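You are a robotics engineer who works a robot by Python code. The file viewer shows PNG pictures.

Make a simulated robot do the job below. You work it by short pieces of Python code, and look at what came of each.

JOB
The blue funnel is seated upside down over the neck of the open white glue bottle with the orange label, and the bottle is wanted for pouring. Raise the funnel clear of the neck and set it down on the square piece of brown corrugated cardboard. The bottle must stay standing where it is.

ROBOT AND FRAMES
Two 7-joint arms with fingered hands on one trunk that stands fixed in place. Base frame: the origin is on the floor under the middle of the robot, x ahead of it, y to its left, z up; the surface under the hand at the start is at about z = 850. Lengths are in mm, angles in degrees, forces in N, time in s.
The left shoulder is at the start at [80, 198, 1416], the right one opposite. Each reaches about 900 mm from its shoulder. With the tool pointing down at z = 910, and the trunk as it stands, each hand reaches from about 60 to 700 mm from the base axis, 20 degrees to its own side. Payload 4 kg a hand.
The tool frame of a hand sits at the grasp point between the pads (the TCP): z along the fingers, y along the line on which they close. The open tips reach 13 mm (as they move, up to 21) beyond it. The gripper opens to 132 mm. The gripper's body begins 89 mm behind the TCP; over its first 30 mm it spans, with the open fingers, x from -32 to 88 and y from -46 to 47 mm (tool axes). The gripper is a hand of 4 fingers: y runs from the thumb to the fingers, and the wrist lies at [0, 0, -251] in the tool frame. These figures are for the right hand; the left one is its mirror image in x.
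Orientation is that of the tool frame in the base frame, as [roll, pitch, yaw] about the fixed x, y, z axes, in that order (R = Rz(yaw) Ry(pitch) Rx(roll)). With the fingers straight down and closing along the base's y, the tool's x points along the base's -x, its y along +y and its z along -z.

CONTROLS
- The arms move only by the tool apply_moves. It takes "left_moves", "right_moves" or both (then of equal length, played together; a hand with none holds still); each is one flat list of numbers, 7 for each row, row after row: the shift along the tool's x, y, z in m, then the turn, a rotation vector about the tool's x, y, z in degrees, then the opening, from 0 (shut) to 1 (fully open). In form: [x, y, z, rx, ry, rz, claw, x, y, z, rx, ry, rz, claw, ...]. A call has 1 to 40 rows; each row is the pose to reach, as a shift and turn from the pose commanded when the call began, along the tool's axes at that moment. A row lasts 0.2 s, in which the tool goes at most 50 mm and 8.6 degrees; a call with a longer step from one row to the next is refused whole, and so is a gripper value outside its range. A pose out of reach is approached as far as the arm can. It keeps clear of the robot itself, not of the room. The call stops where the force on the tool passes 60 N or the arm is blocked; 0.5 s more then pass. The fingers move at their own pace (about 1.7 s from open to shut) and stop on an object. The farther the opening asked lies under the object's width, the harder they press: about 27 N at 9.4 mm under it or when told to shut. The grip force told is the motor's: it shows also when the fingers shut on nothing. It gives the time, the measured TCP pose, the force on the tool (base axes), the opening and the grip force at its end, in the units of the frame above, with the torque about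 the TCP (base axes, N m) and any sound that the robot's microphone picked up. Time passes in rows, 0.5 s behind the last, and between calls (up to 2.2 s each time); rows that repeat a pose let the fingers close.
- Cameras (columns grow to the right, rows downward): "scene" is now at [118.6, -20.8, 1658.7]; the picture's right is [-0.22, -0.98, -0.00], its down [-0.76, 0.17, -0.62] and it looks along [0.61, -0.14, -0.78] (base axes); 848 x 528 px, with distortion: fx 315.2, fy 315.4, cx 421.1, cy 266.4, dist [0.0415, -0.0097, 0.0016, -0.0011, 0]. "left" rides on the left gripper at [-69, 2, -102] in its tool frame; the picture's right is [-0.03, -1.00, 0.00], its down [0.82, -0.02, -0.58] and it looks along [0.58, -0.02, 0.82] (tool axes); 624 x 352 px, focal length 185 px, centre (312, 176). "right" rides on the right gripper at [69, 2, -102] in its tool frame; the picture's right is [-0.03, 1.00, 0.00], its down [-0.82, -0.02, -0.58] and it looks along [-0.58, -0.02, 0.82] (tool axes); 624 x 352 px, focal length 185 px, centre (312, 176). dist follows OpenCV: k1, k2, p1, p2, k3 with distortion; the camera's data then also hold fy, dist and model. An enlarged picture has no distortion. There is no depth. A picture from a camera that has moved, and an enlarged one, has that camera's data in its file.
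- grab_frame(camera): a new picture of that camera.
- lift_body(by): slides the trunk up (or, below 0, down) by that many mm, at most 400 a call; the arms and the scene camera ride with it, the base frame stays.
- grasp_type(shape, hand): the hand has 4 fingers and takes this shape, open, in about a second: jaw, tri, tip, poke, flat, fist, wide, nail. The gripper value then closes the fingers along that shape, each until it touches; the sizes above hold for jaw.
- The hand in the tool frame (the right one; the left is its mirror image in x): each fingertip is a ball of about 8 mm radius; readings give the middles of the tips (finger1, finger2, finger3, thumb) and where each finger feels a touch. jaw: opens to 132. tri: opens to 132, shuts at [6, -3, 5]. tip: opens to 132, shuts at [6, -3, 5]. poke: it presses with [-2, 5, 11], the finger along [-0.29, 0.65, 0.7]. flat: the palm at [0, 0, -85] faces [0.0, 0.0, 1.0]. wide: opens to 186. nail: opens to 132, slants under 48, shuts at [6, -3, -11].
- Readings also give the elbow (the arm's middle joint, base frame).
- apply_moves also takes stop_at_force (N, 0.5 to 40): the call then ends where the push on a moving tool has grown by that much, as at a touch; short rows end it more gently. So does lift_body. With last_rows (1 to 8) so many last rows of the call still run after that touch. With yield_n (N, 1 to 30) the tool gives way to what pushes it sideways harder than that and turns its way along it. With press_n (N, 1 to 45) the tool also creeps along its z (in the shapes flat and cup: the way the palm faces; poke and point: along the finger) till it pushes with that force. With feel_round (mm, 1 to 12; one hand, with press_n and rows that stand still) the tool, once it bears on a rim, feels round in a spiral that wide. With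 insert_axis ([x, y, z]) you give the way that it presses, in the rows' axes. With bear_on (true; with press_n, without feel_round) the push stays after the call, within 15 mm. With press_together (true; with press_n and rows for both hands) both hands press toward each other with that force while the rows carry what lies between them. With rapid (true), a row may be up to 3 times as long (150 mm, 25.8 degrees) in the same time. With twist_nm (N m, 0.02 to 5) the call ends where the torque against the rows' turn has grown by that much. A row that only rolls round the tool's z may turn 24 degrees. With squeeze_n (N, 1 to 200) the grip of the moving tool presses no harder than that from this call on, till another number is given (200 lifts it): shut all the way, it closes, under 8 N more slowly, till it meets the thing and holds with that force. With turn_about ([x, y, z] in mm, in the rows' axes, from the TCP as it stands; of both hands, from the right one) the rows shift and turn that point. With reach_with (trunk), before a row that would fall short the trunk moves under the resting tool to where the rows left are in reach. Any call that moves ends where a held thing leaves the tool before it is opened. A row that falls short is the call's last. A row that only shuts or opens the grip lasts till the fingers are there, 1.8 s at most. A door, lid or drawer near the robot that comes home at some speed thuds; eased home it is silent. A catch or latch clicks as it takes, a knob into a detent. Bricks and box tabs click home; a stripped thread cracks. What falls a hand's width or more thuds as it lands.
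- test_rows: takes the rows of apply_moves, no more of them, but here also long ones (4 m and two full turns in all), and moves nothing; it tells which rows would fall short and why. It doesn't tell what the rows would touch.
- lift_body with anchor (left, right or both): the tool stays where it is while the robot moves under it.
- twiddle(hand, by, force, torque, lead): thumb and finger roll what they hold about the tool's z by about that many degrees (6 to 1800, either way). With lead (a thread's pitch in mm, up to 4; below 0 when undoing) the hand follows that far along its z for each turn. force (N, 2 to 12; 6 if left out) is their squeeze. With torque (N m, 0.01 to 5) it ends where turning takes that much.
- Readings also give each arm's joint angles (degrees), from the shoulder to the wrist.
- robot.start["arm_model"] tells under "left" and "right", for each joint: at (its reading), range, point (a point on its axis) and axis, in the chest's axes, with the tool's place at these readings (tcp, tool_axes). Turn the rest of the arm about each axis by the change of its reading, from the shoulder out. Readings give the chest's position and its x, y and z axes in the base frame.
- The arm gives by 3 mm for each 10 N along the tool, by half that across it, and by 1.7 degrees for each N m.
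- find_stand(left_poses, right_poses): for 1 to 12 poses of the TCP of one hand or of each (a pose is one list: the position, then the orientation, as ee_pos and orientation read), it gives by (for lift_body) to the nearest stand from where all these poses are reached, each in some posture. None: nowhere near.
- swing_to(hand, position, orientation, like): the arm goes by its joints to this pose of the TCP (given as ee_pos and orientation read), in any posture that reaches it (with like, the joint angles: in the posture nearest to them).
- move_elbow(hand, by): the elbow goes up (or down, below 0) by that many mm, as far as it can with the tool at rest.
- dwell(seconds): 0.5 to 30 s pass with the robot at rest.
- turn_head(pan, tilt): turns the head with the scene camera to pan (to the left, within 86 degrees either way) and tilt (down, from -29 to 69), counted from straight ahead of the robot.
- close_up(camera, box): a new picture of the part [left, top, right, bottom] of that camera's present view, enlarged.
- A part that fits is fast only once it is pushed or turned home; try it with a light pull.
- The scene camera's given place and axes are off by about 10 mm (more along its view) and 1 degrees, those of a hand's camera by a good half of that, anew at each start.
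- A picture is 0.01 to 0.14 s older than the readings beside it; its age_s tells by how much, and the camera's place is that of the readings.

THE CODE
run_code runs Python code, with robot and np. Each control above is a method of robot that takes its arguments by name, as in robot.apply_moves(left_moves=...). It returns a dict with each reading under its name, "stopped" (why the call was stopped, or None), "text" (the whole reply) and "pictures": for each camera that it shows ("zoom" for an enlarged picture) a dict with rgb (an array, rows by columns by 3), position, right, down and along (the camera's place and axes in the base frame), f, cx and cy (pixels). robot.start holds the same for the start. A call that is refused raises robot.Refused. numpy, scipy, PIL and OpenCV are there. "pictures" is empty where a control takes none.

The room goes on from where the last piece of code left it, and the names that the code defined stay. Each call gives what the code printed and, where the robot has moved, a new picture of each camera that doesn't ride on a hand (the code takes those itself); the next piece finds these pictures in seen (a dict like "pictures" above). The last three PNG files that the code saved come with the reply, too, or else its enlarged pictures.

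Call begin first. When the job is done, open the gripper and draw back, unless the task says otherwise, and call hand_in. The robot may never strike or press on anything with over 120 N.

Request:
begin()

```text
The code runs in /workdir/runs/start0.
time: 0.0
left_ee_pos: [634.1, 47.4, 1234.5]
left_orientation: [179.9, -0.1, -180.0]
left_contact_force: [-0.4, 0.1, -0.9]
left_torque: [0.0, 0.03, 0.02]
left_finger_gap: 132.0
left_grip_force: 0.2
left_shape: jaw
left_fingertips: [[-18.8, 73.8, 5.0], [17.6, 73.2, 4.8], [18.0, -73.9, 4.2], [-17.4, -73.9, 5.5]]
left_joint angles: [-15.2, 49.1, 54.7, 13.2, 109.6, 159.7, -145.1]
left_elbow: [352.8, 122.3, 1381.0]
right_ee_pos: [514.5, -379.4, 1187.7]
right_orientation: [179.9, -0.1, -179.9]
right_contact_force: [0.1, 0.4, -0.2]
right_torque: [0.04, 0.01, 0.0]
right_finger_gap: 131.7
right_grip_force: 0.1
right_shape: jaw
right_fingertips: [[18.3, 75.1, 5.3], [-18.0, 73.9, 5.0], [-18.2, -74.1, 5.1], [18.6, -73.3, 4.8]]
right_joint angles: [22.8, 9.4, 95.6, 13.1, 105.8, 164.0, -7.2]
right_elbow: [246.0, -267.1, 1328.3]
trunk travel left (down, up): [-825.0, 15.0]
chest position: [5.1, -2.8, 1415.9]
chest axes: [[1.0, 0.0004, -0.0031], [-0.0004, 1.0, 0.001], [0.0031, -0.001, 1.0]]
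head pan, tilt: [-12.7, 51.3]
at 0 s; pictures: scene
```

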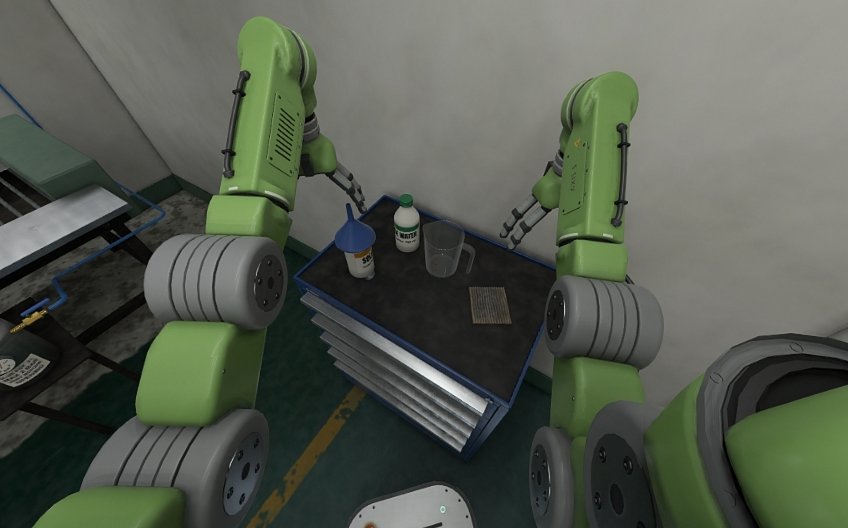

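```python
from PIL import Image
import numpy as np
print(robot.start.keys())
print(robot.start['arm_model'])
def save(p,name):
    Image.fromarray(p['rgb']).save(name)
z=robot.close_up(camera='scene',box=[300,180,540,340])
print(z['text'])
Z0=z['pictures']['zoom']
save(Z0,'z0.png')
l=robot.grab_frame(camera='left'); L0=l['pictures']['left']; save(L0,'l0.png')
r=robot.grab_frame(camera='right'); R0=r['pictures']['right']; save(R0,'r0.png')
for P in (Z0,L0,R0, robot.start['pictures']['scene']):
    print({k:v for k,v in P.items() if k!='rgb'}, P['rgb'].shape)
```

```text
dict_keys(['stopped', 'text', 'time', 'left_ee_pos', 'left_orientation', 'left_contact_force', 'left_torque', 'left_finger_gap', 'left_grip_force', 'left_shape', 'left_fingertips', 'left_joint angles', 'left_elbow', 'right_ee_pos', 'right_orientation', 'right_contact_force', 'right_torque', 'right_finger_gap', 'right_grip_force', 'right_shape', 'right_fingertips', 'right_joint angles', 'right_elbow', 'trunk travel left (down, up)', 'chest position', 'chest axes', 'head pan, tilt', 'pictures', 'arm_model'])
{'left': {'at': [-15.21, 49.15, 54.7, 13.23, 109.63, 159.74, -145.09], 'range': [[-107.0, 107.0], [-66.0, 124.0], [-26.0, 95.0], [2.0, 147.0], [-164.0, 164.0], [-164.0, 164.0], [-172.0, 172.0]], 'point': [[75.2, 199.1, 100.2], [75.5, 199.0, 0.2], [198.5, 165.5, -109.3], [347.3, 125.1, -33.6], [446.9, 98.0, -20.9], [624.9, 49.6, 74.2], [625.3, 49.5, 4.2]], 'axis': [[-0.0031, 0.001, 1.0], [-0.2623, -0.965, 0.0002], [-0.2623, -0.965, 0.0002], [-0.2623, -0.965, 0.0002], [-0.8578, 0.2331, -0.4581], [-0.7132, 0.4954, 0.4959], [-0.0053, 0.0011, 1.0]], 'slides': [False, False, False, False, False, False, False], 'tcp': [626.2, 49.4, -177.2], 'tool_axes': [[-1.0, -0.0011, -0.0053], [-0.0011, 1.0, -0.0011], [0.0053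, -0.0011, -1.0]]}, 'right': {'at': [22.85, 9.45, 95.6, 13.14, 105.76, 163.99, -7.17], 'range': [[-107.0, 107.0], [-66.0, 124.0], [-26.0, 95.0], [2.0, 147.0], [-164.0, 164.0], [-164.0, 164.0], [-172.0, 172.0]], 'point': [[75.2, -196.0, 100.6], [75.5, -196.1, 0.6], [101.5, -207.0, -165.0], [242.1, -266.2, -86.1], [337.0, -306.2, -71.4], [505.2, -377.2, 27.2], [505.6, -377.2, -42.8]], 'axis': [[0.0031, -0.001, -1.0], [-0.3883, -0.9215, -0.0003], [-0.3883, -0.9215, -0.0003], [-0.3883, -0.9215, -0.0003], [0.8108, -0.3418, 0.4752], [0.8619, -0.1079, -0.4955], [0.0053, -0.001, -1.0]], 'slides': [False, False, False, False, False, False, False], 'tcp': [506.5, -377.4, -224.2], 'tool_axes': [[-1.0, -0.0009, -0.0053], [-0.0009, 1.0, -0.001], [0.0053, -0.001, -1.0]]}}
3.30 times; it has an f, cx and cy of its own
{'position': array([ 118.6,  -20.8, 1658.7]), 'right': array([-2.201e-01, -9.755e-01, -3.000e-04]), 'down': array([-0.7637,  0.1725, -0.6221]), 'along': array([ 0.6069, -0.1367, -0.7829]), 'f': 1040.9, 'cx': 427.0, 'cy': 284.5, 'age_s': 0.032} (527, 848, 3)
{'position': array([ 704.3,   49.9, 1336.2]), 'right': array([ 0.0264, -0.9996, -0.0018]), 'down': array([-0.8152, -0.0225,  0.5787]), 'along': array([-0.5785, -0.0138, -0.8155]), 'f': 185.3, 'cx': 312.0, 'cy': 176.0, 'age_s': 0.028} (352, 624, 3)
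{'position': array([ 446.9, -379.1, 1289.8]), 'right': array([0.0225, 0.9997, 0.0017]), 'down': array([ 0.8167, -0.0194,  0.5767]), 'along': array([ 0.5767, -0.0117, -0.8169]), 'f': 185.3, 'cx': 312.0, 'cy': 176.0, 'age_s': 0.043} (352, 624, 3)
{'position': array([ 118.6,  -20.8, 1658.7]), 'right': array([-2.201e-01, -9.755e-01, -3.000e-04]), 'down': array([-0.7637,  0.1725, -0.6221]), 'along': array([ 0.6069, -0.1367, -0.7829]), 'f': 315.2, 'cx': 421.1, 'cy': 266.4, 'fy': 315.4, 'dist': array([ 0.0415, -0.0097,  0.0016, -0.0011,  0.    ]), 'model': 'radial', 'age_s': 0.032} (528, 848, 3)
at 0 s; pictures: z0.png, l0.png, r0.png
```

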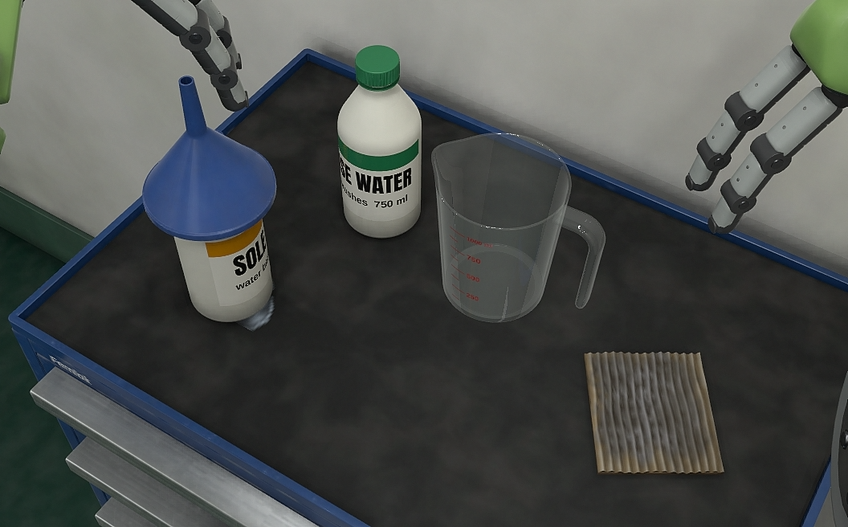

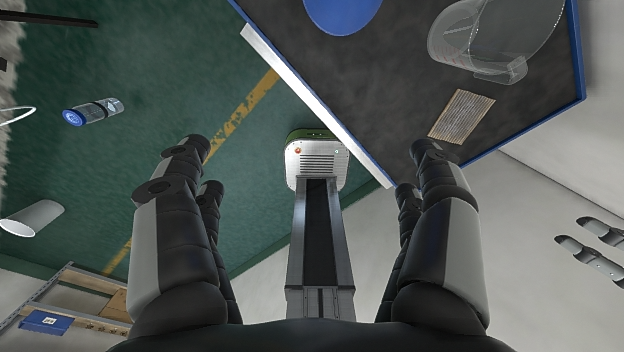

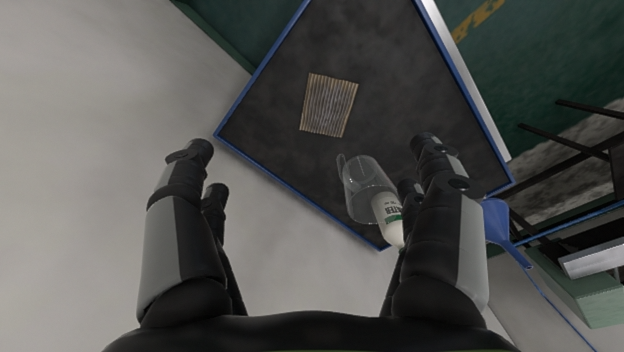

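```python
import cv2
from scipy.spatial.transform import Rotation as Rot
def ray(P,u,v):
    if 'dist' in P:
        K=np.array([[P['f'],0,P['cx']],[0,P['fy'],P['cy']],[0,0,1]])
        x,y=cv2.undistortPoints(np.array([[[u,v]]],float),K,np.array(P['dist']))[0,0]
    else:
        x=(u-P['cx'])/P['f']; y=(v-P['cy'])/P['f']
    d=P['right']*x+P['down']*y+P['along']
    return np.array(P['position'],float), d/np.linalg.norm(d)
def onz(P,u,v,z):
    o,d=ray(P,u,v); return o+d*(z-o[2])/d[2]
def proj(P,X):
    q=np.array(X,float)-P['position']
    x,y,z=q@P['right'],q@P['down'],q@P['along']
    if 'dist' in P:
        K=np.array([[P['f'],0,P['cx']],[0,P['fy'],P['cy']],[0,0,1]])
        return cv2.projectPoints(np.array([[x,y,z]]),np.zeros(3),np.zeros(3),K,np.array(P['dist']))[0][0,0]
    return np.array([P['cx']+P['f']*x/z,P['cy']+P['f']*y/z])
def tri(obs):
    A=np.zeros((3,3));b=np.zeros(3)
    rs=[ray(*o) for o in obs]
    for o,d in rs:
        M=np.eye(3)-np.outer(d,d);A+=M;b+=M@o
    X=np.linalg.solve(A,b)
    return X,[float(np.linalg.norm(np.cross(X-o,d))) for o,d in rs]
np.set_printoptions(precision=1,suppress=True)
for n,(u,v) in dict(c1=(585,353),c2=(700,353),c3=(723,472),c4=(598,472),tA=(10,318),tB=(306,49),bot=(229,290),water=(382,208),jug=(492,285)).items():
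    print(n,onz(Z0,u,v,850))
print(tri([(Z0,585,353),(R0,342,138)]),tri([(Z0,700,353),(R0,300,130)]),tri([(Z0,723,472),(R0,309,73)]),tri([(Z0,598,472),(R0,358,84)]))
print('tip',tri([(Z0,186,80),(R0,530,267)]))
a=robot.close_up(camera='scene',box=[320,195,400,290]); Z1=a['pictures']['zoom']; save(Z1,'z1.png')
a=robot.close_up(camera='right',box=[430,160,580,290]); R1=a['pictures']['zoom']; save(R1,'r1.png')
a=robot.close_up(camera='right',box=[260,50,400,160]); R2=a['pictures']['zoom']; save(R2,'r2.png')
```

```text
c1 [ 632.2 -289.2  850. ]
c2 [ 608.3 -395.   850. ]
c3 [ 486.1 -366.9  850. ]
c4 [ 510. -261.  850.]
tA [794.  240.8 850. ]
tB [1132.8  -99.3  850. ]
bot [781.8  30.4 850. ]
water [ 856.4 -138.4  850. ]
jug [ 730.7 -224.8  850. ]
(array([ 656.1, -301. ,  813.9]), [0.9064882405181428, 0.9064882405180036]) (array([ 634.5, -415.1,  806.6]), [0.1190081969367193, 0.11900819693654642]) (array([ 500.4, -384.4,  813.3]), [2.9450133248216455, 2.945013324821875]) (array([ 524.7, -272.1,  815.7]), [2.04957213481335, 2.0495721348135234])
tip (array([ 798.5,   25.6, 1103.2]), [0.38391235548238556, 0.38391235548257013])
at 0 s; pictures: z1.png, r1.png, r2.png
```

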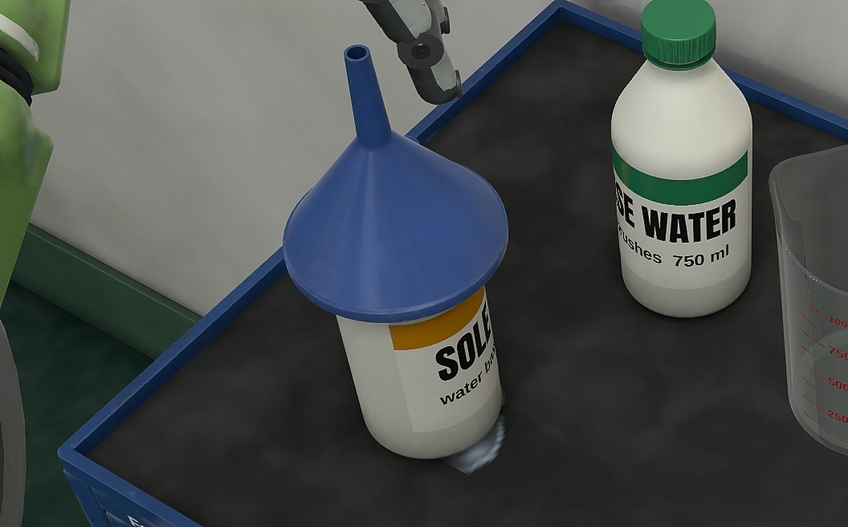

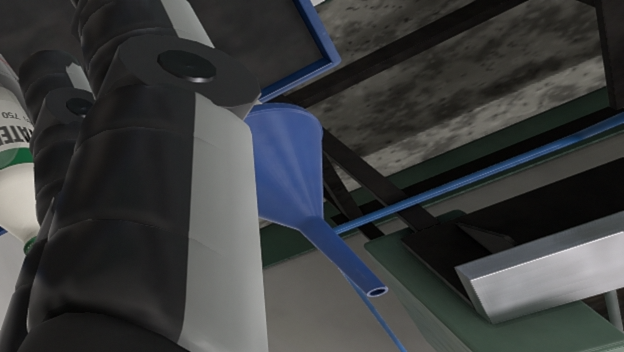

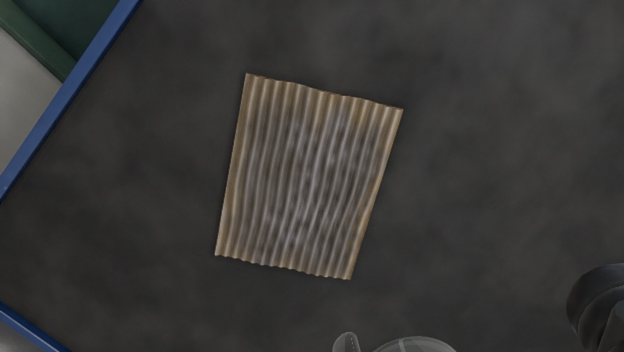

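```python
def RM(o): return Rot.from_euler('xyz',o,degrees=True).as_matrix()
def EU(R): return Rot.from_matrix(R).as_euler('xyz',degrees=True)
def Rae(a,e,roll=0):
    a,e=np.radians([a,e])
    y=np.array([-np.sin(a),np.cos(a),0]);z=np.array([np.cos(a)*np.cos(e),np.sin(a)*np.cos(e),-np.sin(e)])
    return np.column_stack([np.cross(y,z),y,z])@Rot.from_euler('z',roll,degrees=True).as_matrix()
S={k:v for k,v in robot.start.items() if k!='pictures'}
def upd(r):
    for k,v in r.items():
        if k!='pictures': S[k]=v
    return r
def pose(h): return np.array(S[h+'_ee_pos'],float),RM(S[h+'_orientation'])
grip={'left':1.0,'right':1.0}
def mkrows(h,p,R=None,g=None,step=25,astep=5,hold=0):
    p0,R0_=pose(h)
    if R is None: R=R0_
    if g is None: g=grip[h]
    d=R0_.T@(np.array(p,float)-p0); rv=Rot.from_matrix(R0_.T@R).as_rotvec(degrees=True)
    n=max(1,int(np.ceil(max(np.linalg.norm(d)/step,np.linalg.norm(rv)/astep))))
    rows=[]
    for i in list(range(1,n+1))+[n]*hold:
        rows+=list(d*i/n/1000)+list(rv*i/n)+[g]
    return [float(x) for x in rows]
def show(h,r=None):
    print(h,'pos',S[h+'_ee_pos'],'ori',S[h+'_orientation'],'F',S[h+'_contact_force'],'T',S[h+'_torque'],'gap',S[h+'_finger_gap'],'gf',S[h+'_grip_force'],'J',S[h+'_joint angles'],'elbow',S[h+'_elbow'],'stopped',S['stopped'])
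def go(h,p,R=None,g=None,step=25,astep=5,hold=0,**kw):
    rows=mkrows(h,p,R,g,step,astep,hold)
    if g is not None: grip[h]=g
    r=upd(robot.apply_moves(**{h+'_moves':rows},**kw)); show(h); return r
def test(h,p,R=None):
    r=robot.test_rows(**{h+'_moves':mkrows(h,p,R,step=40,astep=8)}); print(r['text']); return r
def cam(c,name=None,box=None):
    P=robot.close_up(camera=c,box=box)['pictures']['zoom'] if box else robot.grab_frame(camera=c)['pictures'][c]
    if name: save(P,name)
    return P
for e in (0,15,30,45,60):
    for h,a1,a2 in (('left',-13,-47),('right',18,-15)):
        ps=[list(p)+list(EU(Rae(a,e))) for p,a in (((798,26,1080),a1),((798,26,1200),a1),((570,-330,940),a2))]
        ps=[[float(x) for x in p] for p in ps]
        print(e,h,robot.find_stand(**{h+'_poses':ps})['text'])
test('left',(680,45,1210),Rae(-13,45))
```

```text
solution.py:74: UserWarning: Gimbal lock detected. Setting third angle to zero since it is not possible to uniquely determine all angles.
0 left by: -300.0
0 right by: -500.0
15 left by: -200.0
15 right by: -200.0
30 left by: -200.0
30 right by: None
45 left by: -100.0
45 right by: None
60 left by: None
60 right by: None
every row is in reach
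left fingertips at the last pose, as now bent (base frame): [[711.0, 114.0, 1220.0], [686.0, 120.0, 1194.0], [653.0, -24.0, 1194.0], [678.0, -30.0, 1220.0]]
at 0 s; pictures: scene
```

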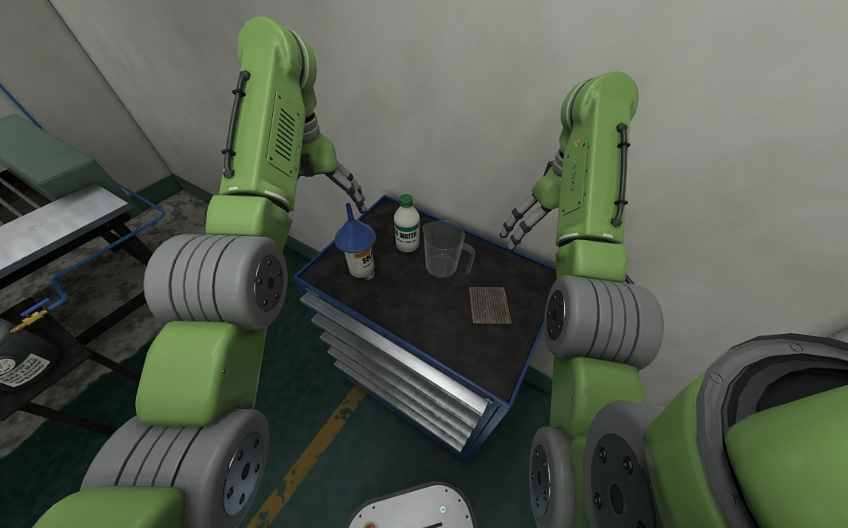

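```python
import warnings; warnings.filterwarnings('ignore')
go('left',(700,45,1220),Rae(-13,45))
L1=cam('left','l1.png')
go('left',(760,130,1230),Rae(-13,45))
L2=cam('left','l2.png')
go('left',(700,-60,1230),Rae(-25,45))
L3=cam('left','l3.png')
```

```text
left pos [699.2, 45.2, 1220.1] ori [-180.0, 44.8, 167.2] F [0.4, -1.0, -0.6] T [-0.02, -0.02, 0.02] gap 132.0 gf 0.0 J [-14.1, 12.9, 54.8, 64.8, 145.6, 106.1, -122.8] elbow [281.4, 145.1, 1218.7] stopped None
left pos [759.9, 129.6, 1231.3] ori [-180.0, 45.2, 167.1] F [0.3, 0.0, -0.2] T [0.0, -0.02, -0.01] gap 132.0 gf 0.1 J [-3.2, 24.8, 48.2, 55.7, 155.8, 100.8, -128.8] elbow [323.2, 183.3, 1248.2] stopped None
left pos [699.3, -57.3, 1229.8] ori [-179.7, 44.9, 155.1] F [-0.7, 0.3, 0.6] T [-0.02, -0.01, -0.01] gap 132.0 gf 0.0 J [-21.2, 21.6, 50.3, 58.5, 150.9, 103.0, -125.1] elbow [295.7, 114.5, 1241.2] stopped None
at 8 s; pictures: scene, l1.png, l2.png, l3.png
```

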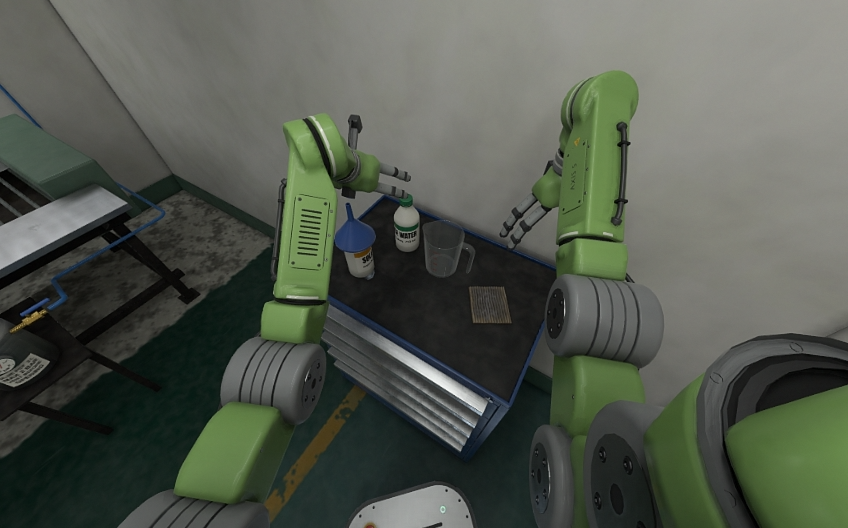

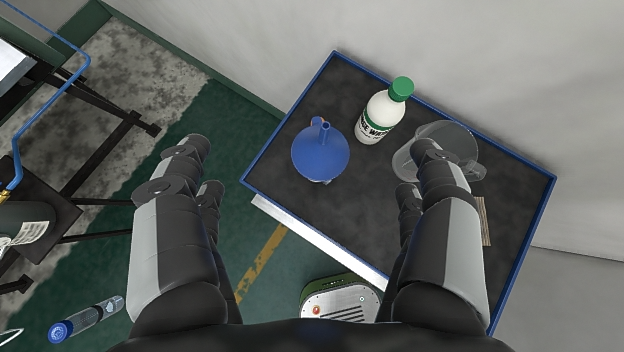

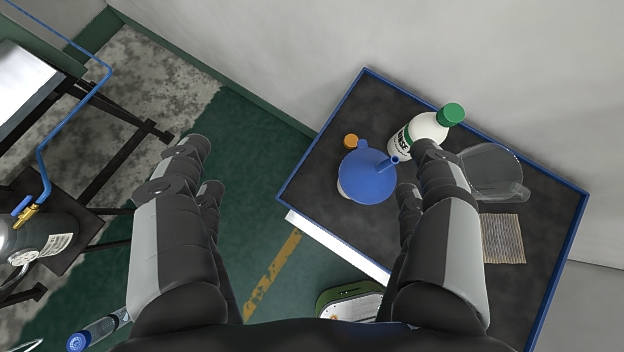

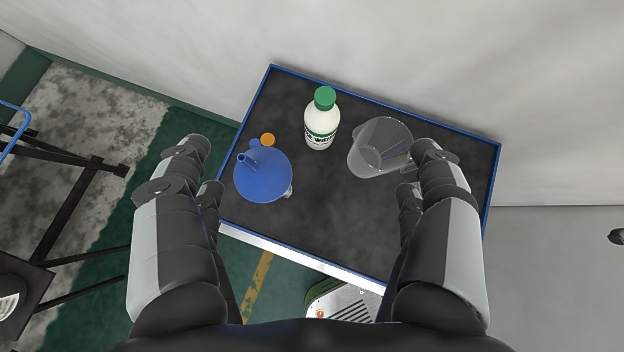

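```python
A3=cam('left','a3.png',[205,125,325,215])
go('left',(760,130,1230),Rae(-13,45))
A2=cam('left','a2.png',[310,125,430,215])
B2=cam('left',None,[440,195,560,285])
go('left',(700,45,1220),Rae(-13,45))
A1=cam('left','a1.png',[260,105,380,195])
print(tri([(L1,325,127),(L2,394,160),(L3,240,157)]))
print(tri([(L1,335,50),(L2,364,67),(L3,271,64)]))
print(tri([(L1,556,177),(L2,589,193),(L3,502,144)]))
print(tri([(L1,239,181),(L2,276,198)]))
```

```text
left pos [762.4, 127.6, 1231.8] ori [179.5, 45.1, 166.6] F [0.5, -0.2, -0.3] T [0.02, -0.02, -0.01] gap 132.0 gf 0.0 J [-3.5, 25.4, 47.6, 55.7, 155.4, 100.9, -129.0] elbow [321.6, 185.3, 1248.9] stopped None
left pos [698.9, 45.4, 1217.1] ori [-179.9, 45.0, 167.0] F [0.5, 0.2, -0.7] T [0.0, 0.01, 0.01] gap 132.0 gf 0.1 J [-14.0, 12.8, 53.8, 65.8, 146.2, 105.5, -122.7] elbow [277.9, 147.4, 1220.0] stopped None
(array([ 774.7,   11.2, 1109.6]), [1.4721201147435654, 0.5322584928677306, 1.0003103198174765])
(array([1119.8, -118.7,  848.1]), [2.2251916470307833, 1.7111283329764955, 1.907692756982515])
(array([ 613.7, -635.6,  846.7]), [1.2917942704701393, 2.248260721683326, 1.3952983162026276])
(array([778.7, 216. , 860.2]), [1.495400009327613, 1.4954000093273612])
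at 13 s; pictures: scene, a3.png, a2.png, a1.png
```

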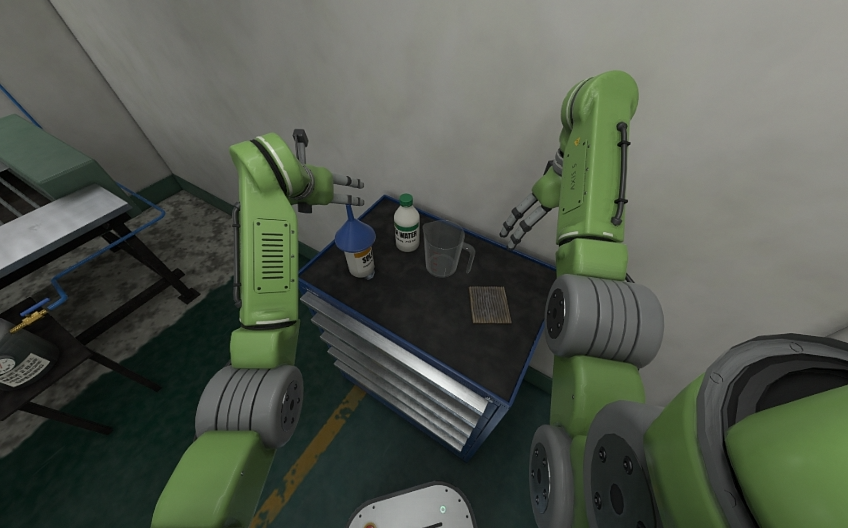

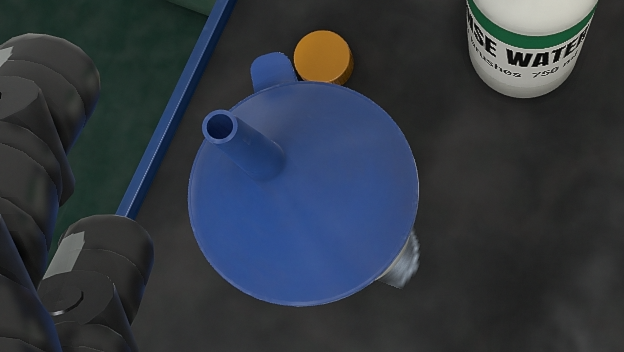

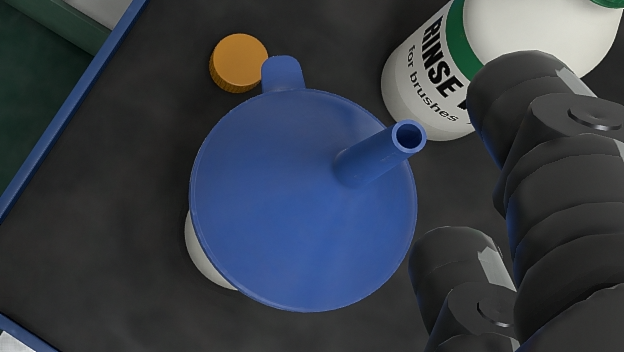

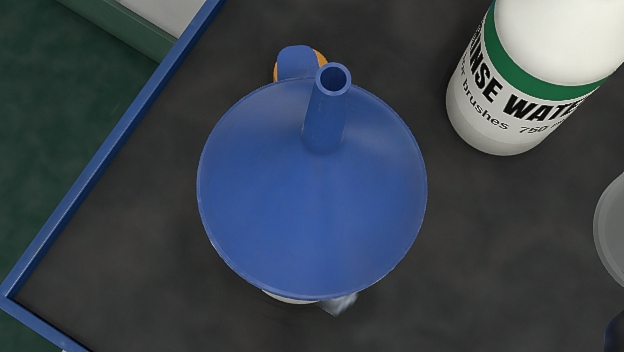

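```python
from scipy.optimize import least_squares
from scipy import ndimage as ndi
def bluemask(P,seed):
    im=P['rgb'].astype(int)
    m=(im[...,2]-im[...,0]>30)&(im[...,2]-im[...,1]>20)
    m=ndi.binary_opening(m,iterations=1)
    lab,n=ndi.label(m); m=ndi.binary_fill_holes(lab==lab[seed[1],seed[0]])
    return m
def contour(m):
    c=max(cv2.findContours(m.astype(np.uint8),cv2.RETR_EXTERNAL,cv2.CHAIN_APPROX_NONE)[0],key=len)[:,0,:].astype(float)
    return c
views=[(A1,contour(bluemask(A1,(310,200)))),(A2,contour(bluemask(A2,(300,200)))),(A3,contour(bluemask(A3,(300,200))))]
def rays(P,c):
    d=np.outer((c[:,0]-P['cx'])/P['f'],P['right'])+np.outer((c[:,1]-P['cy'])/P['f'],P['down'])+P['along']
    return np.array(P['position']),d
def res(x):
    n=np.array([x[4],x[5],1.]);n/=np.linalg.norm(n);out=[]
    for P,c in views:
        o,d=rays(P,c); t=((x[:3]-o)@n)/(d@n); X=o+d*t[:,None]
        out.append((np.linalg.norm(X-x[:3],axis=1)-x[3])*300/t)
    return np.concatenate(out)
s=least_squares(res,[775,11,1000,45,0,0],loss='cauchy',f_scale=0.5)
print(np.round(s.x,3).tolist(),np.median(abs(s.fun)))
print('tip',tri([(A1,333,78),(A2,408,136),(A3,219,126)]))
print('tipdia',[ (w/P['f'])*((np.array([774.7,11.2,1109.6])-P['position'])@P['along']) for P,w in ((A1,35),(A2,35),(A3,35))])
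print('spoutbase',tri([(A1,322,136),(A2,353,168),(A3,266,160)]))
print('cap',tri([(A2,238,59),(A3,322,55)]))
save(B2,'b2.png')
for u,v in ((247,73),(403,109),(350,280),(215,255)): print(onz(R2,u,v,850))
```

```text
[774.798, 9.493, 992.365, 57.171, -0.017, 0.018] 0.3036945280779758
tip (array([ 775.4,    9.6, 1110.7]), [0.5320690258522501, 0.4813519880144216, 0.922726452297465])
tipdia [np.float64(11.738471087496555), np.float64(12.064799475572736), np.float64(11.939662158432247)]
spoutbase (array([ 775.1,    9. , 1058.1]), [0.24285999102616423, 0.7250788655251977, 0.9627531107708829])
cap (array([896.7, -18.4, 855. ]), [0.5127909053124491, 0.5127909053126639])
[ 493.9 -384.3  850. ]
[ 517.5 -280.   850. ]
[ 639.7 -307.   850. ]
[ 616.7 -412.6  850. ]
at 13 s; pictures: b2.png
```

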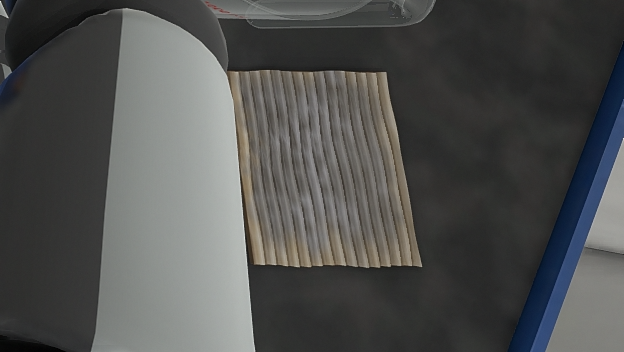

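```python
upd(robot.turn_head(pan=-65,tilt=50))
H1=cam('scene','h1.png')
upd(robot.turn_head(pan=30,tilt=50))
H2=cam('scene','h2.png')
upd(robot.turn_head(pan=-12,tilt=45))
for u,v in ((386,72),(423,266),(254,264)): print(onz(B2,u,v,850))
test('right',(260,-520,1200),Rae(-40,70))
```

```text
[ 605.6 -412.4  850. ]
[ 483.2 -386.9  850. ]
[ 508.1 -277.5  850. ]
right hand would fall short: row 1, 2, 3, 4, 5, 6, 7, 8 (row 1: joint 3, 6 at its end (1 is at the shoulder); short by 33.0 mm and 5.0 degrees; no clear posture reaches the last pose from here; it does with the tool turned by [-11.0, 9.0, -5.0] degrees about the base axes; with reach_with the robot looks for a place from which the rows are in reach)
right fingertips at the last pose, as now bent (base frame): [[295.0, -452.0, 1189.0], [321.0, -474.0, 1202.0], [226.0, -587.0, 1202.0], [200.0, -566.0, 1189.0]]
at 18 s; pictures: scene, h1.png, h2.png
```

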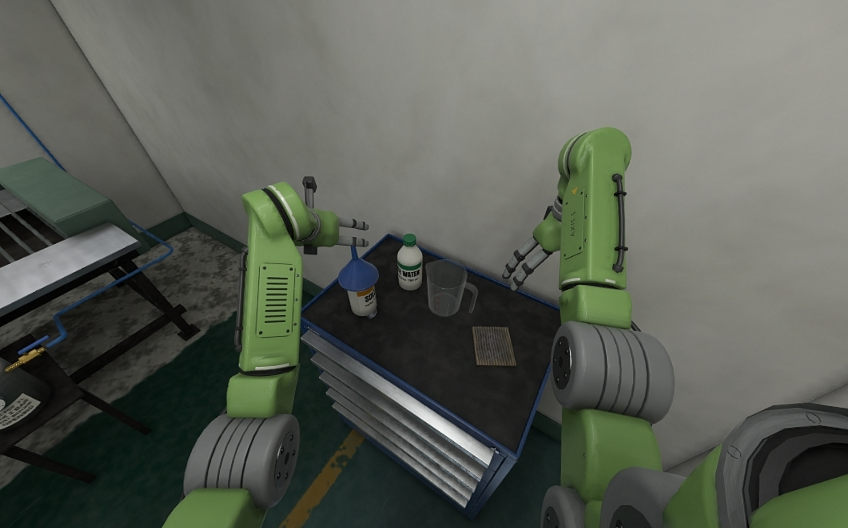

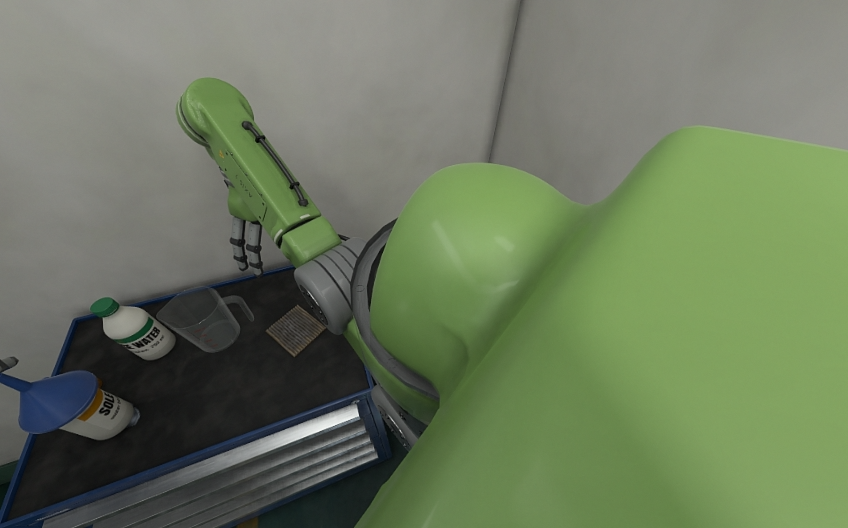

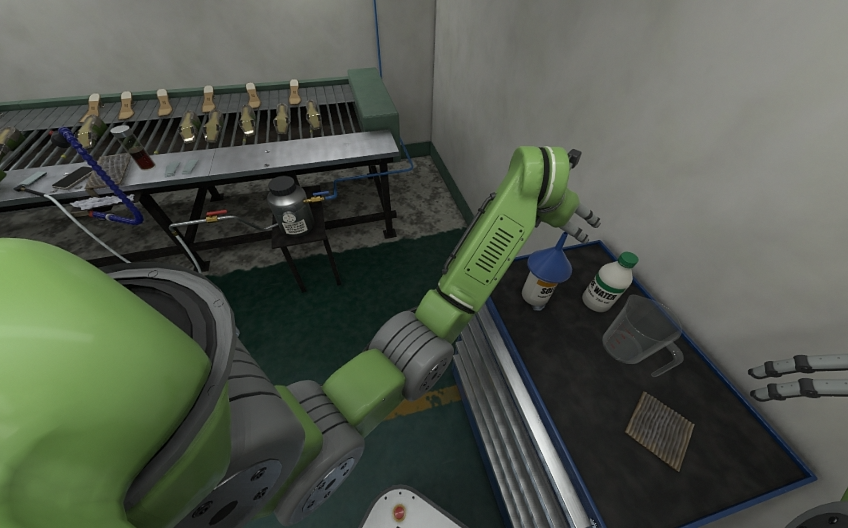

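```python
for u,v in ((521,3),(505,80),(490,160)):
    o,d=ray(H1,u,v); 
    print(o,np.round(d,3).tolist(),np.degrees(np.arctan2(d[1],d[0])), o+d*(1280-(o[0]-o[1]))/(d[0]-d[1]))
S0=robot.start['pictures']['scene']
print('wall/floor',onz(S0,180,187,0),onz(S0,290,247,0),onz(S0,540,385,0))
S1=seen['scene']
print('skirt',onz(S1,848,392,100),onz(S1,690,462,100))
print('R0',onz(R0,245,68,0),onz(R0,190,0,0))
RR=cam('right','rr.png')
```

```text
[  71.1  -80.  1659.4] [0.191, -0.964, -0.184] -78.77176965683616 [  258.1 -1021.9  1479.8]
[  71.1  -80.  1659.4] [0.186, -0.925, -0.332] -78.6165901064026 [  260.3 -1019.7  1322.4]
[  71.1  -80.  1659.4] [0.168, -0.842, -0.513] -78.67977227006034 [  259.4 -1020.6  1085.8]
wall/floor [2650.5 1428.5    0. ] [1777.1  547.7    0. ] [ 512.9 -735.3    0. ]
skirt [  370.9 -2208.1   100. ] [  263.8 -1221.3   100. ]
R0 [ 550.4 -783.7    0. ] [ 245.  -994.3    0. ]
at 18 s; pictures: rr.png
```

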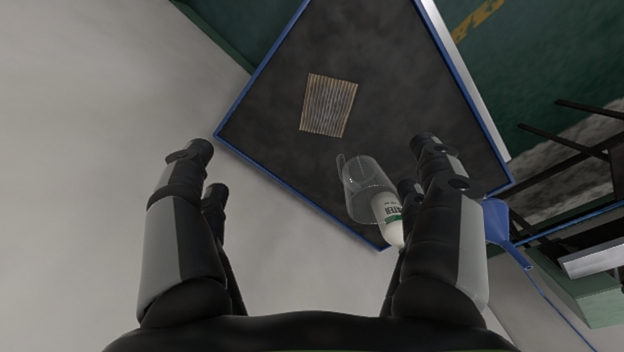

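```python
def pathrows(h,poses,g=None):
    p0,R0_=pose(h); rows=[]
    if g is None: g=grip[h]
    for p,R in poses:
        rows+=list(R0_.T@(np.array(p,float)-p0)/1000)+list(Rot.from_matrix(R0_.T@R).as_rotvec(degrees=True))+[g]
    return [float(x) for x in rows]
p0,Rr=pose('right'); c=np.array([80.,-198,0])
ps=[]
for t in np.linspace(0,1,15)[1:]:
    Q=Rot.from_euler('z',-42*t,degrees=True).as_matrix()
    ps.append((c+Q@(p0-c)+np.array([0,0,-5*t]),Q@Rr@Rot.from_euler('y',-8*t,degrees=True).as_matrix()))
print(ps[-1])
rows=pathrows('right',ps)
t=robot.test_rows(right_moves=rows);print(t['text'])
if 'every row' in t['text']:
    upd(robot.apply_moves(right_moves=rows)); show('right')
    cam('right','rr.png')
```

```text
(array([ 280.7, -623.5, 1182.8]), array([[-0.7,  0.7,  0.1],
       [ 0.7,  0.7, -0.1],
       [-0.1,  0. , -1. ]]))
every row is in reach
right fingertips at the last pose, as now bent (base frame): [[316.0, -556.0, 1176.0], [343.0, -580.0, 1181.0], [244.0, -690.0, 1181.0], [218.0, -666.0, 1176.0]]
right pos [278.0, -622.5, 1183.7] ori [179.7, 7.9, 138.1] F [-0.5, 0.5, 0.6] T [0.0, -0.03, 0.0] gap 131.7 gf 0.2 J [67.0, -0.9, 93.3, 32.4, 111.9, 161.8, -5.3] elbow [144.0, -348.2, 1291.3] stopped None
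at 22 s; pictures: scene, rr.png
```

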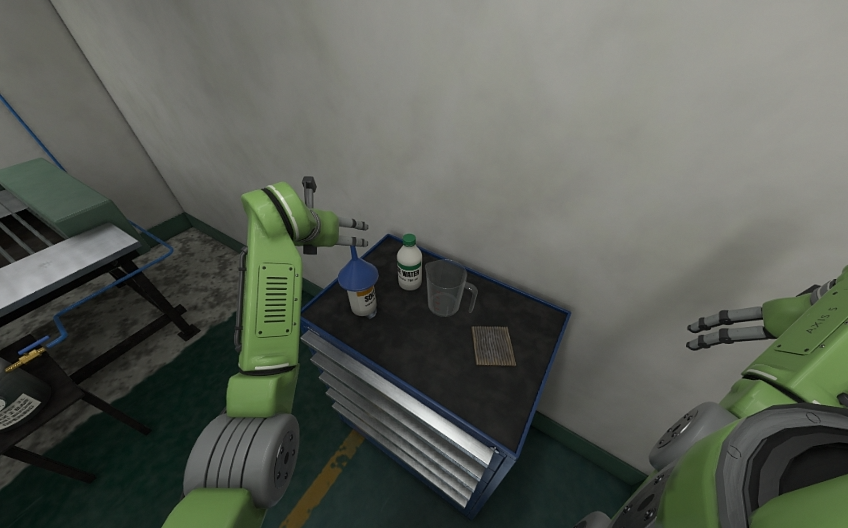

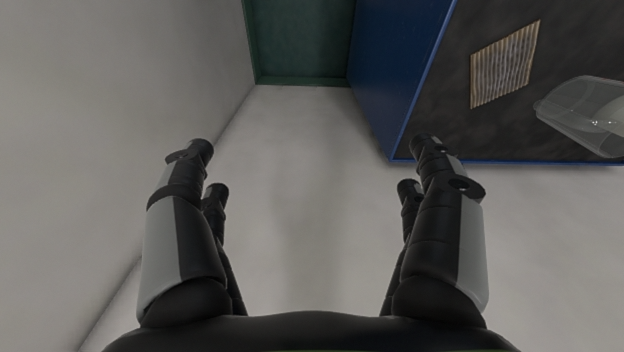

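```python
F=np.array([775.2,9.4]); C=np.array([560.,-342])
def hd(a): return np.array([np.cos(np.radians(a)),np.sin(np.radians(a))])
for dz in (150,200,250,300):
  for a1,a2 in ((-13,-47),(-30,-62),(0,-30),(10,-20)):
    way=[((*(F-110*hd(a1)),1084+dz),a1),((*F,1084+dz),a1),((*F,1184+dz),a1),((660,-100,1184+dz),(a1+a2)/2),((*C,1100+dz),a2),((*C,940+dz),a2),((*(C-80*hd(a2)),945+dz),a2)]
    rows=pathrows('left',[(p,Rae(a,0)) for p,a in way])
    t=robot.test_rows(left_moves=rows)['text'].split('\n')[0]
    print(dz,a1,a2,t[:260])
```

```text
150 -13 -47 left hand would fall short: row 4, 5 (row 4: joint 5 at its end (1 is at the shoulder); short by 107.0 mm and 12.0 degrees; another posture of the arm reaches the last pose; with reach_with the robot looks for a place from which the rows are in reach)
150 -30 -62 left hand would fall short: row 1, 2, 3, 4, 5, 6, 7 (row 1: joint 5 at its end (1 is at the shoulder); short by 19.0 mm and 30.0 degrees; another posture of the arm reaches the last pose; with reach_with the robot looks for a place from which the rows are in r
150 0 -30 every row is in reach
150 10 -20 every row is in reach
200 -13 -47 left hand would fall short: row 4, 5 (row 4: joint 5 at its end (1 is at the shoulder); short by 49.0 mm and 5.0 degrees; another posture of the arm reaches the last pose; with reach_with the robot looks for a place from which the rows are in reach)
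200 -30 -62 left hand would fall short: row 1, 2, 3, 4, 5, 6, 7 (row 1: joint 5 at its end (1 is at the shoulder); short by 40.0 mm and 27.0 degrees; another posture of the arm reaches the last pose; with reach_with the robot looks for a place from which the rows are in r
200 0 -30 every row is in reach
200 10 -20 every row is in reach
250 -13 -47 every row is in reach
250 -30 -62 left hand would fall short: row 1, 2, 3, 4, 5, 6, 7 (row 1: joint 5 at its end (1 is at the shoulder); short by 66.0 mm and 27.0 degrees; another posture of the arm reaches the last pose; with reach_with the robot looks for a place from which the rows are in r
250 0 -30 every row is in reach
250 10 -20 every row is in reach
300 -13 -47 every row is in reach
300 -30 -62 left hand would fall short: row 1, 2, 3, 4, 5, 6, 7 (row 1: joint 5 at its end (1 is at the shoulder); short by 82.0 mm and 23.0 degrees; another posture of the arm reaches the last pose; with reach_with the robot looks for a place from which the rows are in r
300 0 -30 every row is in reach
300 10 -20 every row is in reach
at 22 s; pictures: scene
```

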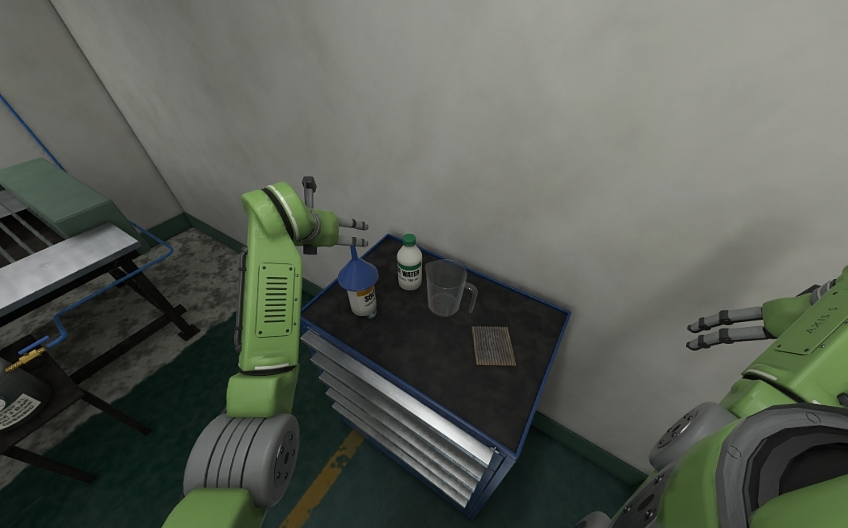

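```python
go('left',(560,-230,1120),Rae(-35,45))
C1=cam('left','c1.png')
u,v=proj(C1,(560,-342,850)); C1z=cam('left','c1.png',[int(u-80),int(v-60),int(u+80),int(v+60)])
go('left',(500,-360,1120),Rae(-35,45))
C2=cam('left','c2.png')
u,v=proj(C2,(560,-342,850)); C2z=cam('left','c2.png',[int(u-80),int(v-60),int(u+80),int(v+60)])
save(C2,'c2full.png')
```

```text
left pos [556.0, -231.2, 1119.8] ori [-179.9, 45.1, 145.2] F [-0.8, -0.4, -0.1] T [-0.01, 0.02, 0.01] gap 132.0 gf 0.0 J [-44.5, 8.4, 44.5, 67.6, 146.4, 90.3, -108.0] elbow [207.9, 69.3, 1174.2] stopped None
left pos [502.7, -359.5, 1120.7] ori [-179.8, 45.1, 145.3] F [-0.5, 1.1, -0.6] T [0.02, 0.03, -0.03] gap 132.0 gf 0.0 J [-58.7, 24.9, 35.4, 53.4, 138.0, 85.2, -91.7] elbow [202.7, -7.1, 1212.0] stopped None
at 26 s; pictures: scene, c1.png, c2.png, c2full.png
```

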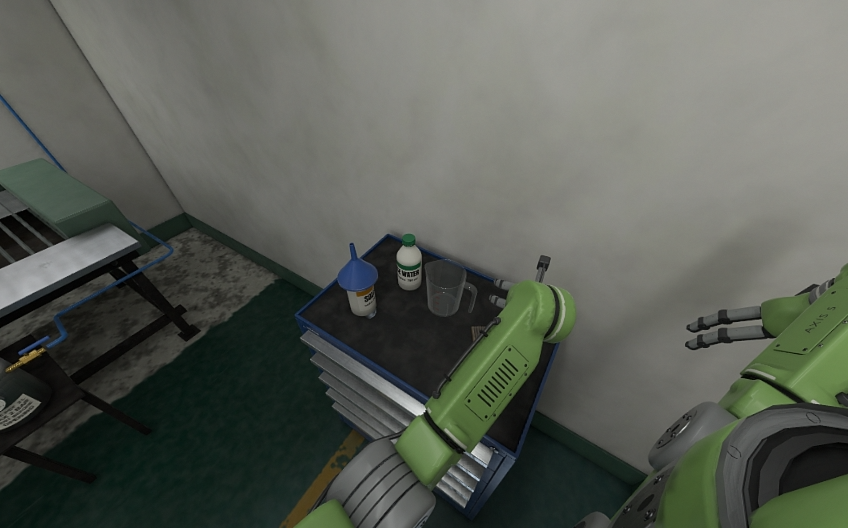

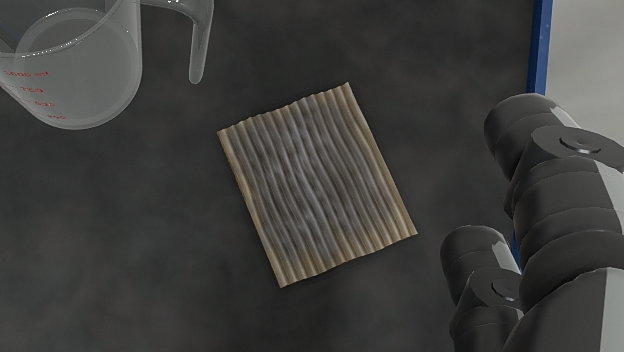

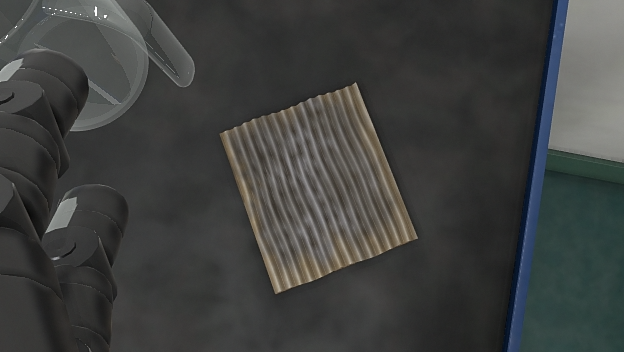

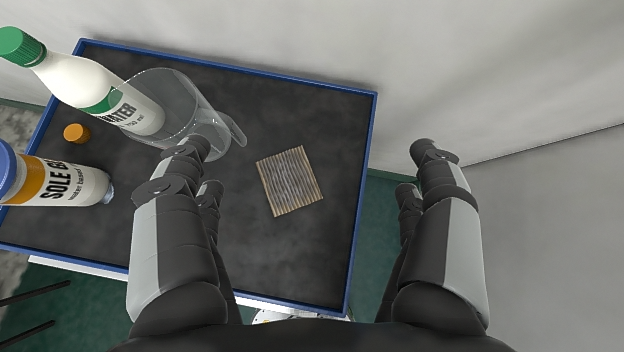

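```python
cs=[]
for a,b in (((217,131),(220,133)),((348,82),(357,82)),((418,234),(418,238)),((280,288),(275,294))):
    X,e=tri([(C1z,*a),(C2z,*b)]);cs.append(X);print(X,e)
cs=np.array(cs);print(cs.mean(0),[np.linalg.norm(cs[i]-cs[i-1]) for i in range(4)])
print('handle',tri([(C1z,195,80),(C2z,185,80)]))
go('left',(640,-60,1230),Rae(-13,45))
pre=F-110*hd(10)
test('left',(*pre,1284),Rae(10,0))
go('left',(*pre,1284),Rae(10,0))
cam('left','l1.png');
```

```text
[ 628.1 -303.   848.8] [0.8356551598049708, 0.8356551598050148]
[ 604.9 -408.5  849.9] [0.5977636028190539, 0.5977636028188514]
[ 483.  -380.4  852.5] [0.18174584647617065, 0.18174584647608005]
[ 506.9 -275.1  848.1] [0.44994718632503505, 0.4499471863249154]
[ 555.7 -341.8  849.8] [np.float64(124.444583917317), np.float64(107.96879860274804), np.float64(125.08022227468412), np.float64(108.04831924267963)]
handle (array([ 661.9, -305. ,  878.2]), [0.2515918081717167, 0.25159180817162946])
left pos [640.8, -61.1, 1229.3] ori [-179.8, 44.9, 166.5] F [0.5, -0.4, -0.1] T [-0.02, 0.01, 0.01] gap 132.0 gf 0.0 J [-29.0, 10.6, 57.4, 66.9, 133.3, 110.8, -115.0] elbow [255.8, 100.3, 1217.6] stopped None
every row is in reach
left fingertips at the last pose, as now bent (base frame): [[658.0, 65.0, 1306.0], [659.0, 65.0, 1270.0], [685.0, -81.0, 1269.0], [685.0, -81.0, 1305.0]]
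left pos [666.4, -10.1, 1286.6] ori [38.4, 89.5, 48.8] F [-0.1, -0.3, 1.6] T [-0.03, -0.01, 0.0] gap 132.0 gf 0.1 J [-36.6, 3.2, 38.2, 82.8, 99.7, 64.9, -60.5] elbow [197.2, 106.6, 1144.6] stopped None
at 33 s; pictures: scene, l1.png
```

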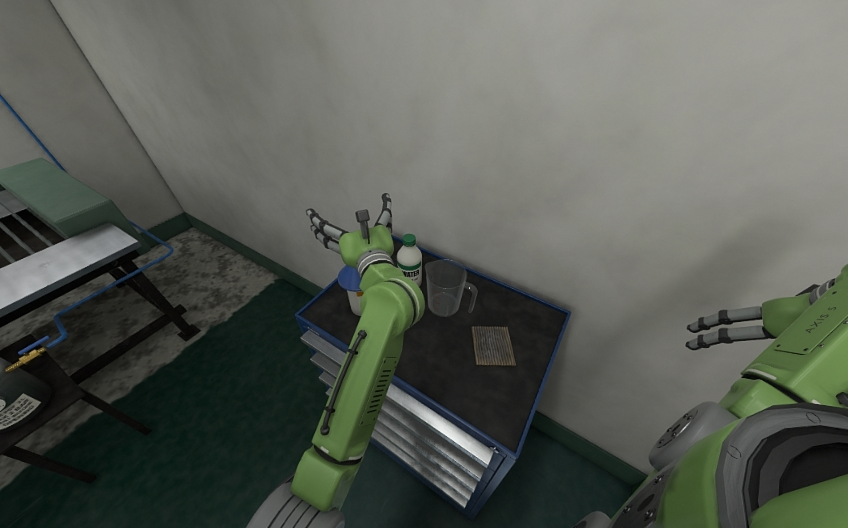

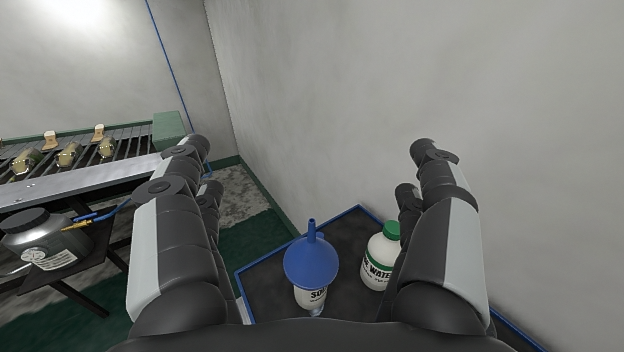

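```python
p,R=pose('left')
go('left',p,R,g=0.1,hold=2)
print(S['left_fingertips'])
G0=cam('left','g0.png',[222,100,402,260])
p,R=pose('left')
for t in S['left_fingertips']: print(proj(G0,p+R@np.array(t)))
a=cam('scene','sg.png',[300,170,440,290])
go('left',p,R,g=0.5,hold=1)
upd(robot.lift_body(by=-130)); show('left'); show('right')
cam('left','l1.png');
```

```text
left pos [666.3, -10.0, 1286.5] ori [39.7, 89.6, 50.1] F [0.5, 0.0, -0.5] T [-0.01, 0.01, -0.01] gap 11.7 gf 0.0 J [-36.6, 3.2, 38.2, 82.8, 99.7, 64.9, -60.5] elbow [198.9, 107.5, 1144.2] stopped None
[[-17.3, 15.1, 5.5], [18.1, 13.2, 6.0], [17.1, -13.4, 6.1], [-18.5, -14.6, 4.8]]
[268.5  98.7]
[278.2 193.6]
[356.8 192.5]
[372.1  98.1]
left pos [666.3, -10.0, 1286.5] ori [40.0, 89.7, 50.3] F [-1.1, 0.2, 0.2] T [0.0, -0.03, 0.01] gap 65.3 gf 0.0 J [-36.6, 3.2, 38.2, 82.8, 99.7, 64.9, -60.5] elbow [198.9, 107.5, 1144.2] stopped None
left pos [667.4, -9.8, 1156.6] ori [34.1, 89.5, 44.5] F [0.2, 0.1, -0.5] T [0.0, 0.01, 0.0] gap 65.3 gf 0.1 J [-36.5, 4.0, 36.1, 84.1, 99.7, 64.9, -60.5] elbow [199.0, 109.6, 1014.1] stopped None
right pos [279.0, -621.2, 1055.3] ori [179.6, 8.0, 138.2] F [0.0, 0.2, 0.8] T [0.01, -0.01, 0.03] gap 131.7 gf 0.1 J [66.9, -1.2, 93.4, 32.4, 112.7, 160.9, -4.4] elbow [142.9, -345.1, 1160.1] stopped None
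at 39 s; pictures: scene, g0.png, sg.png, l1.png
```

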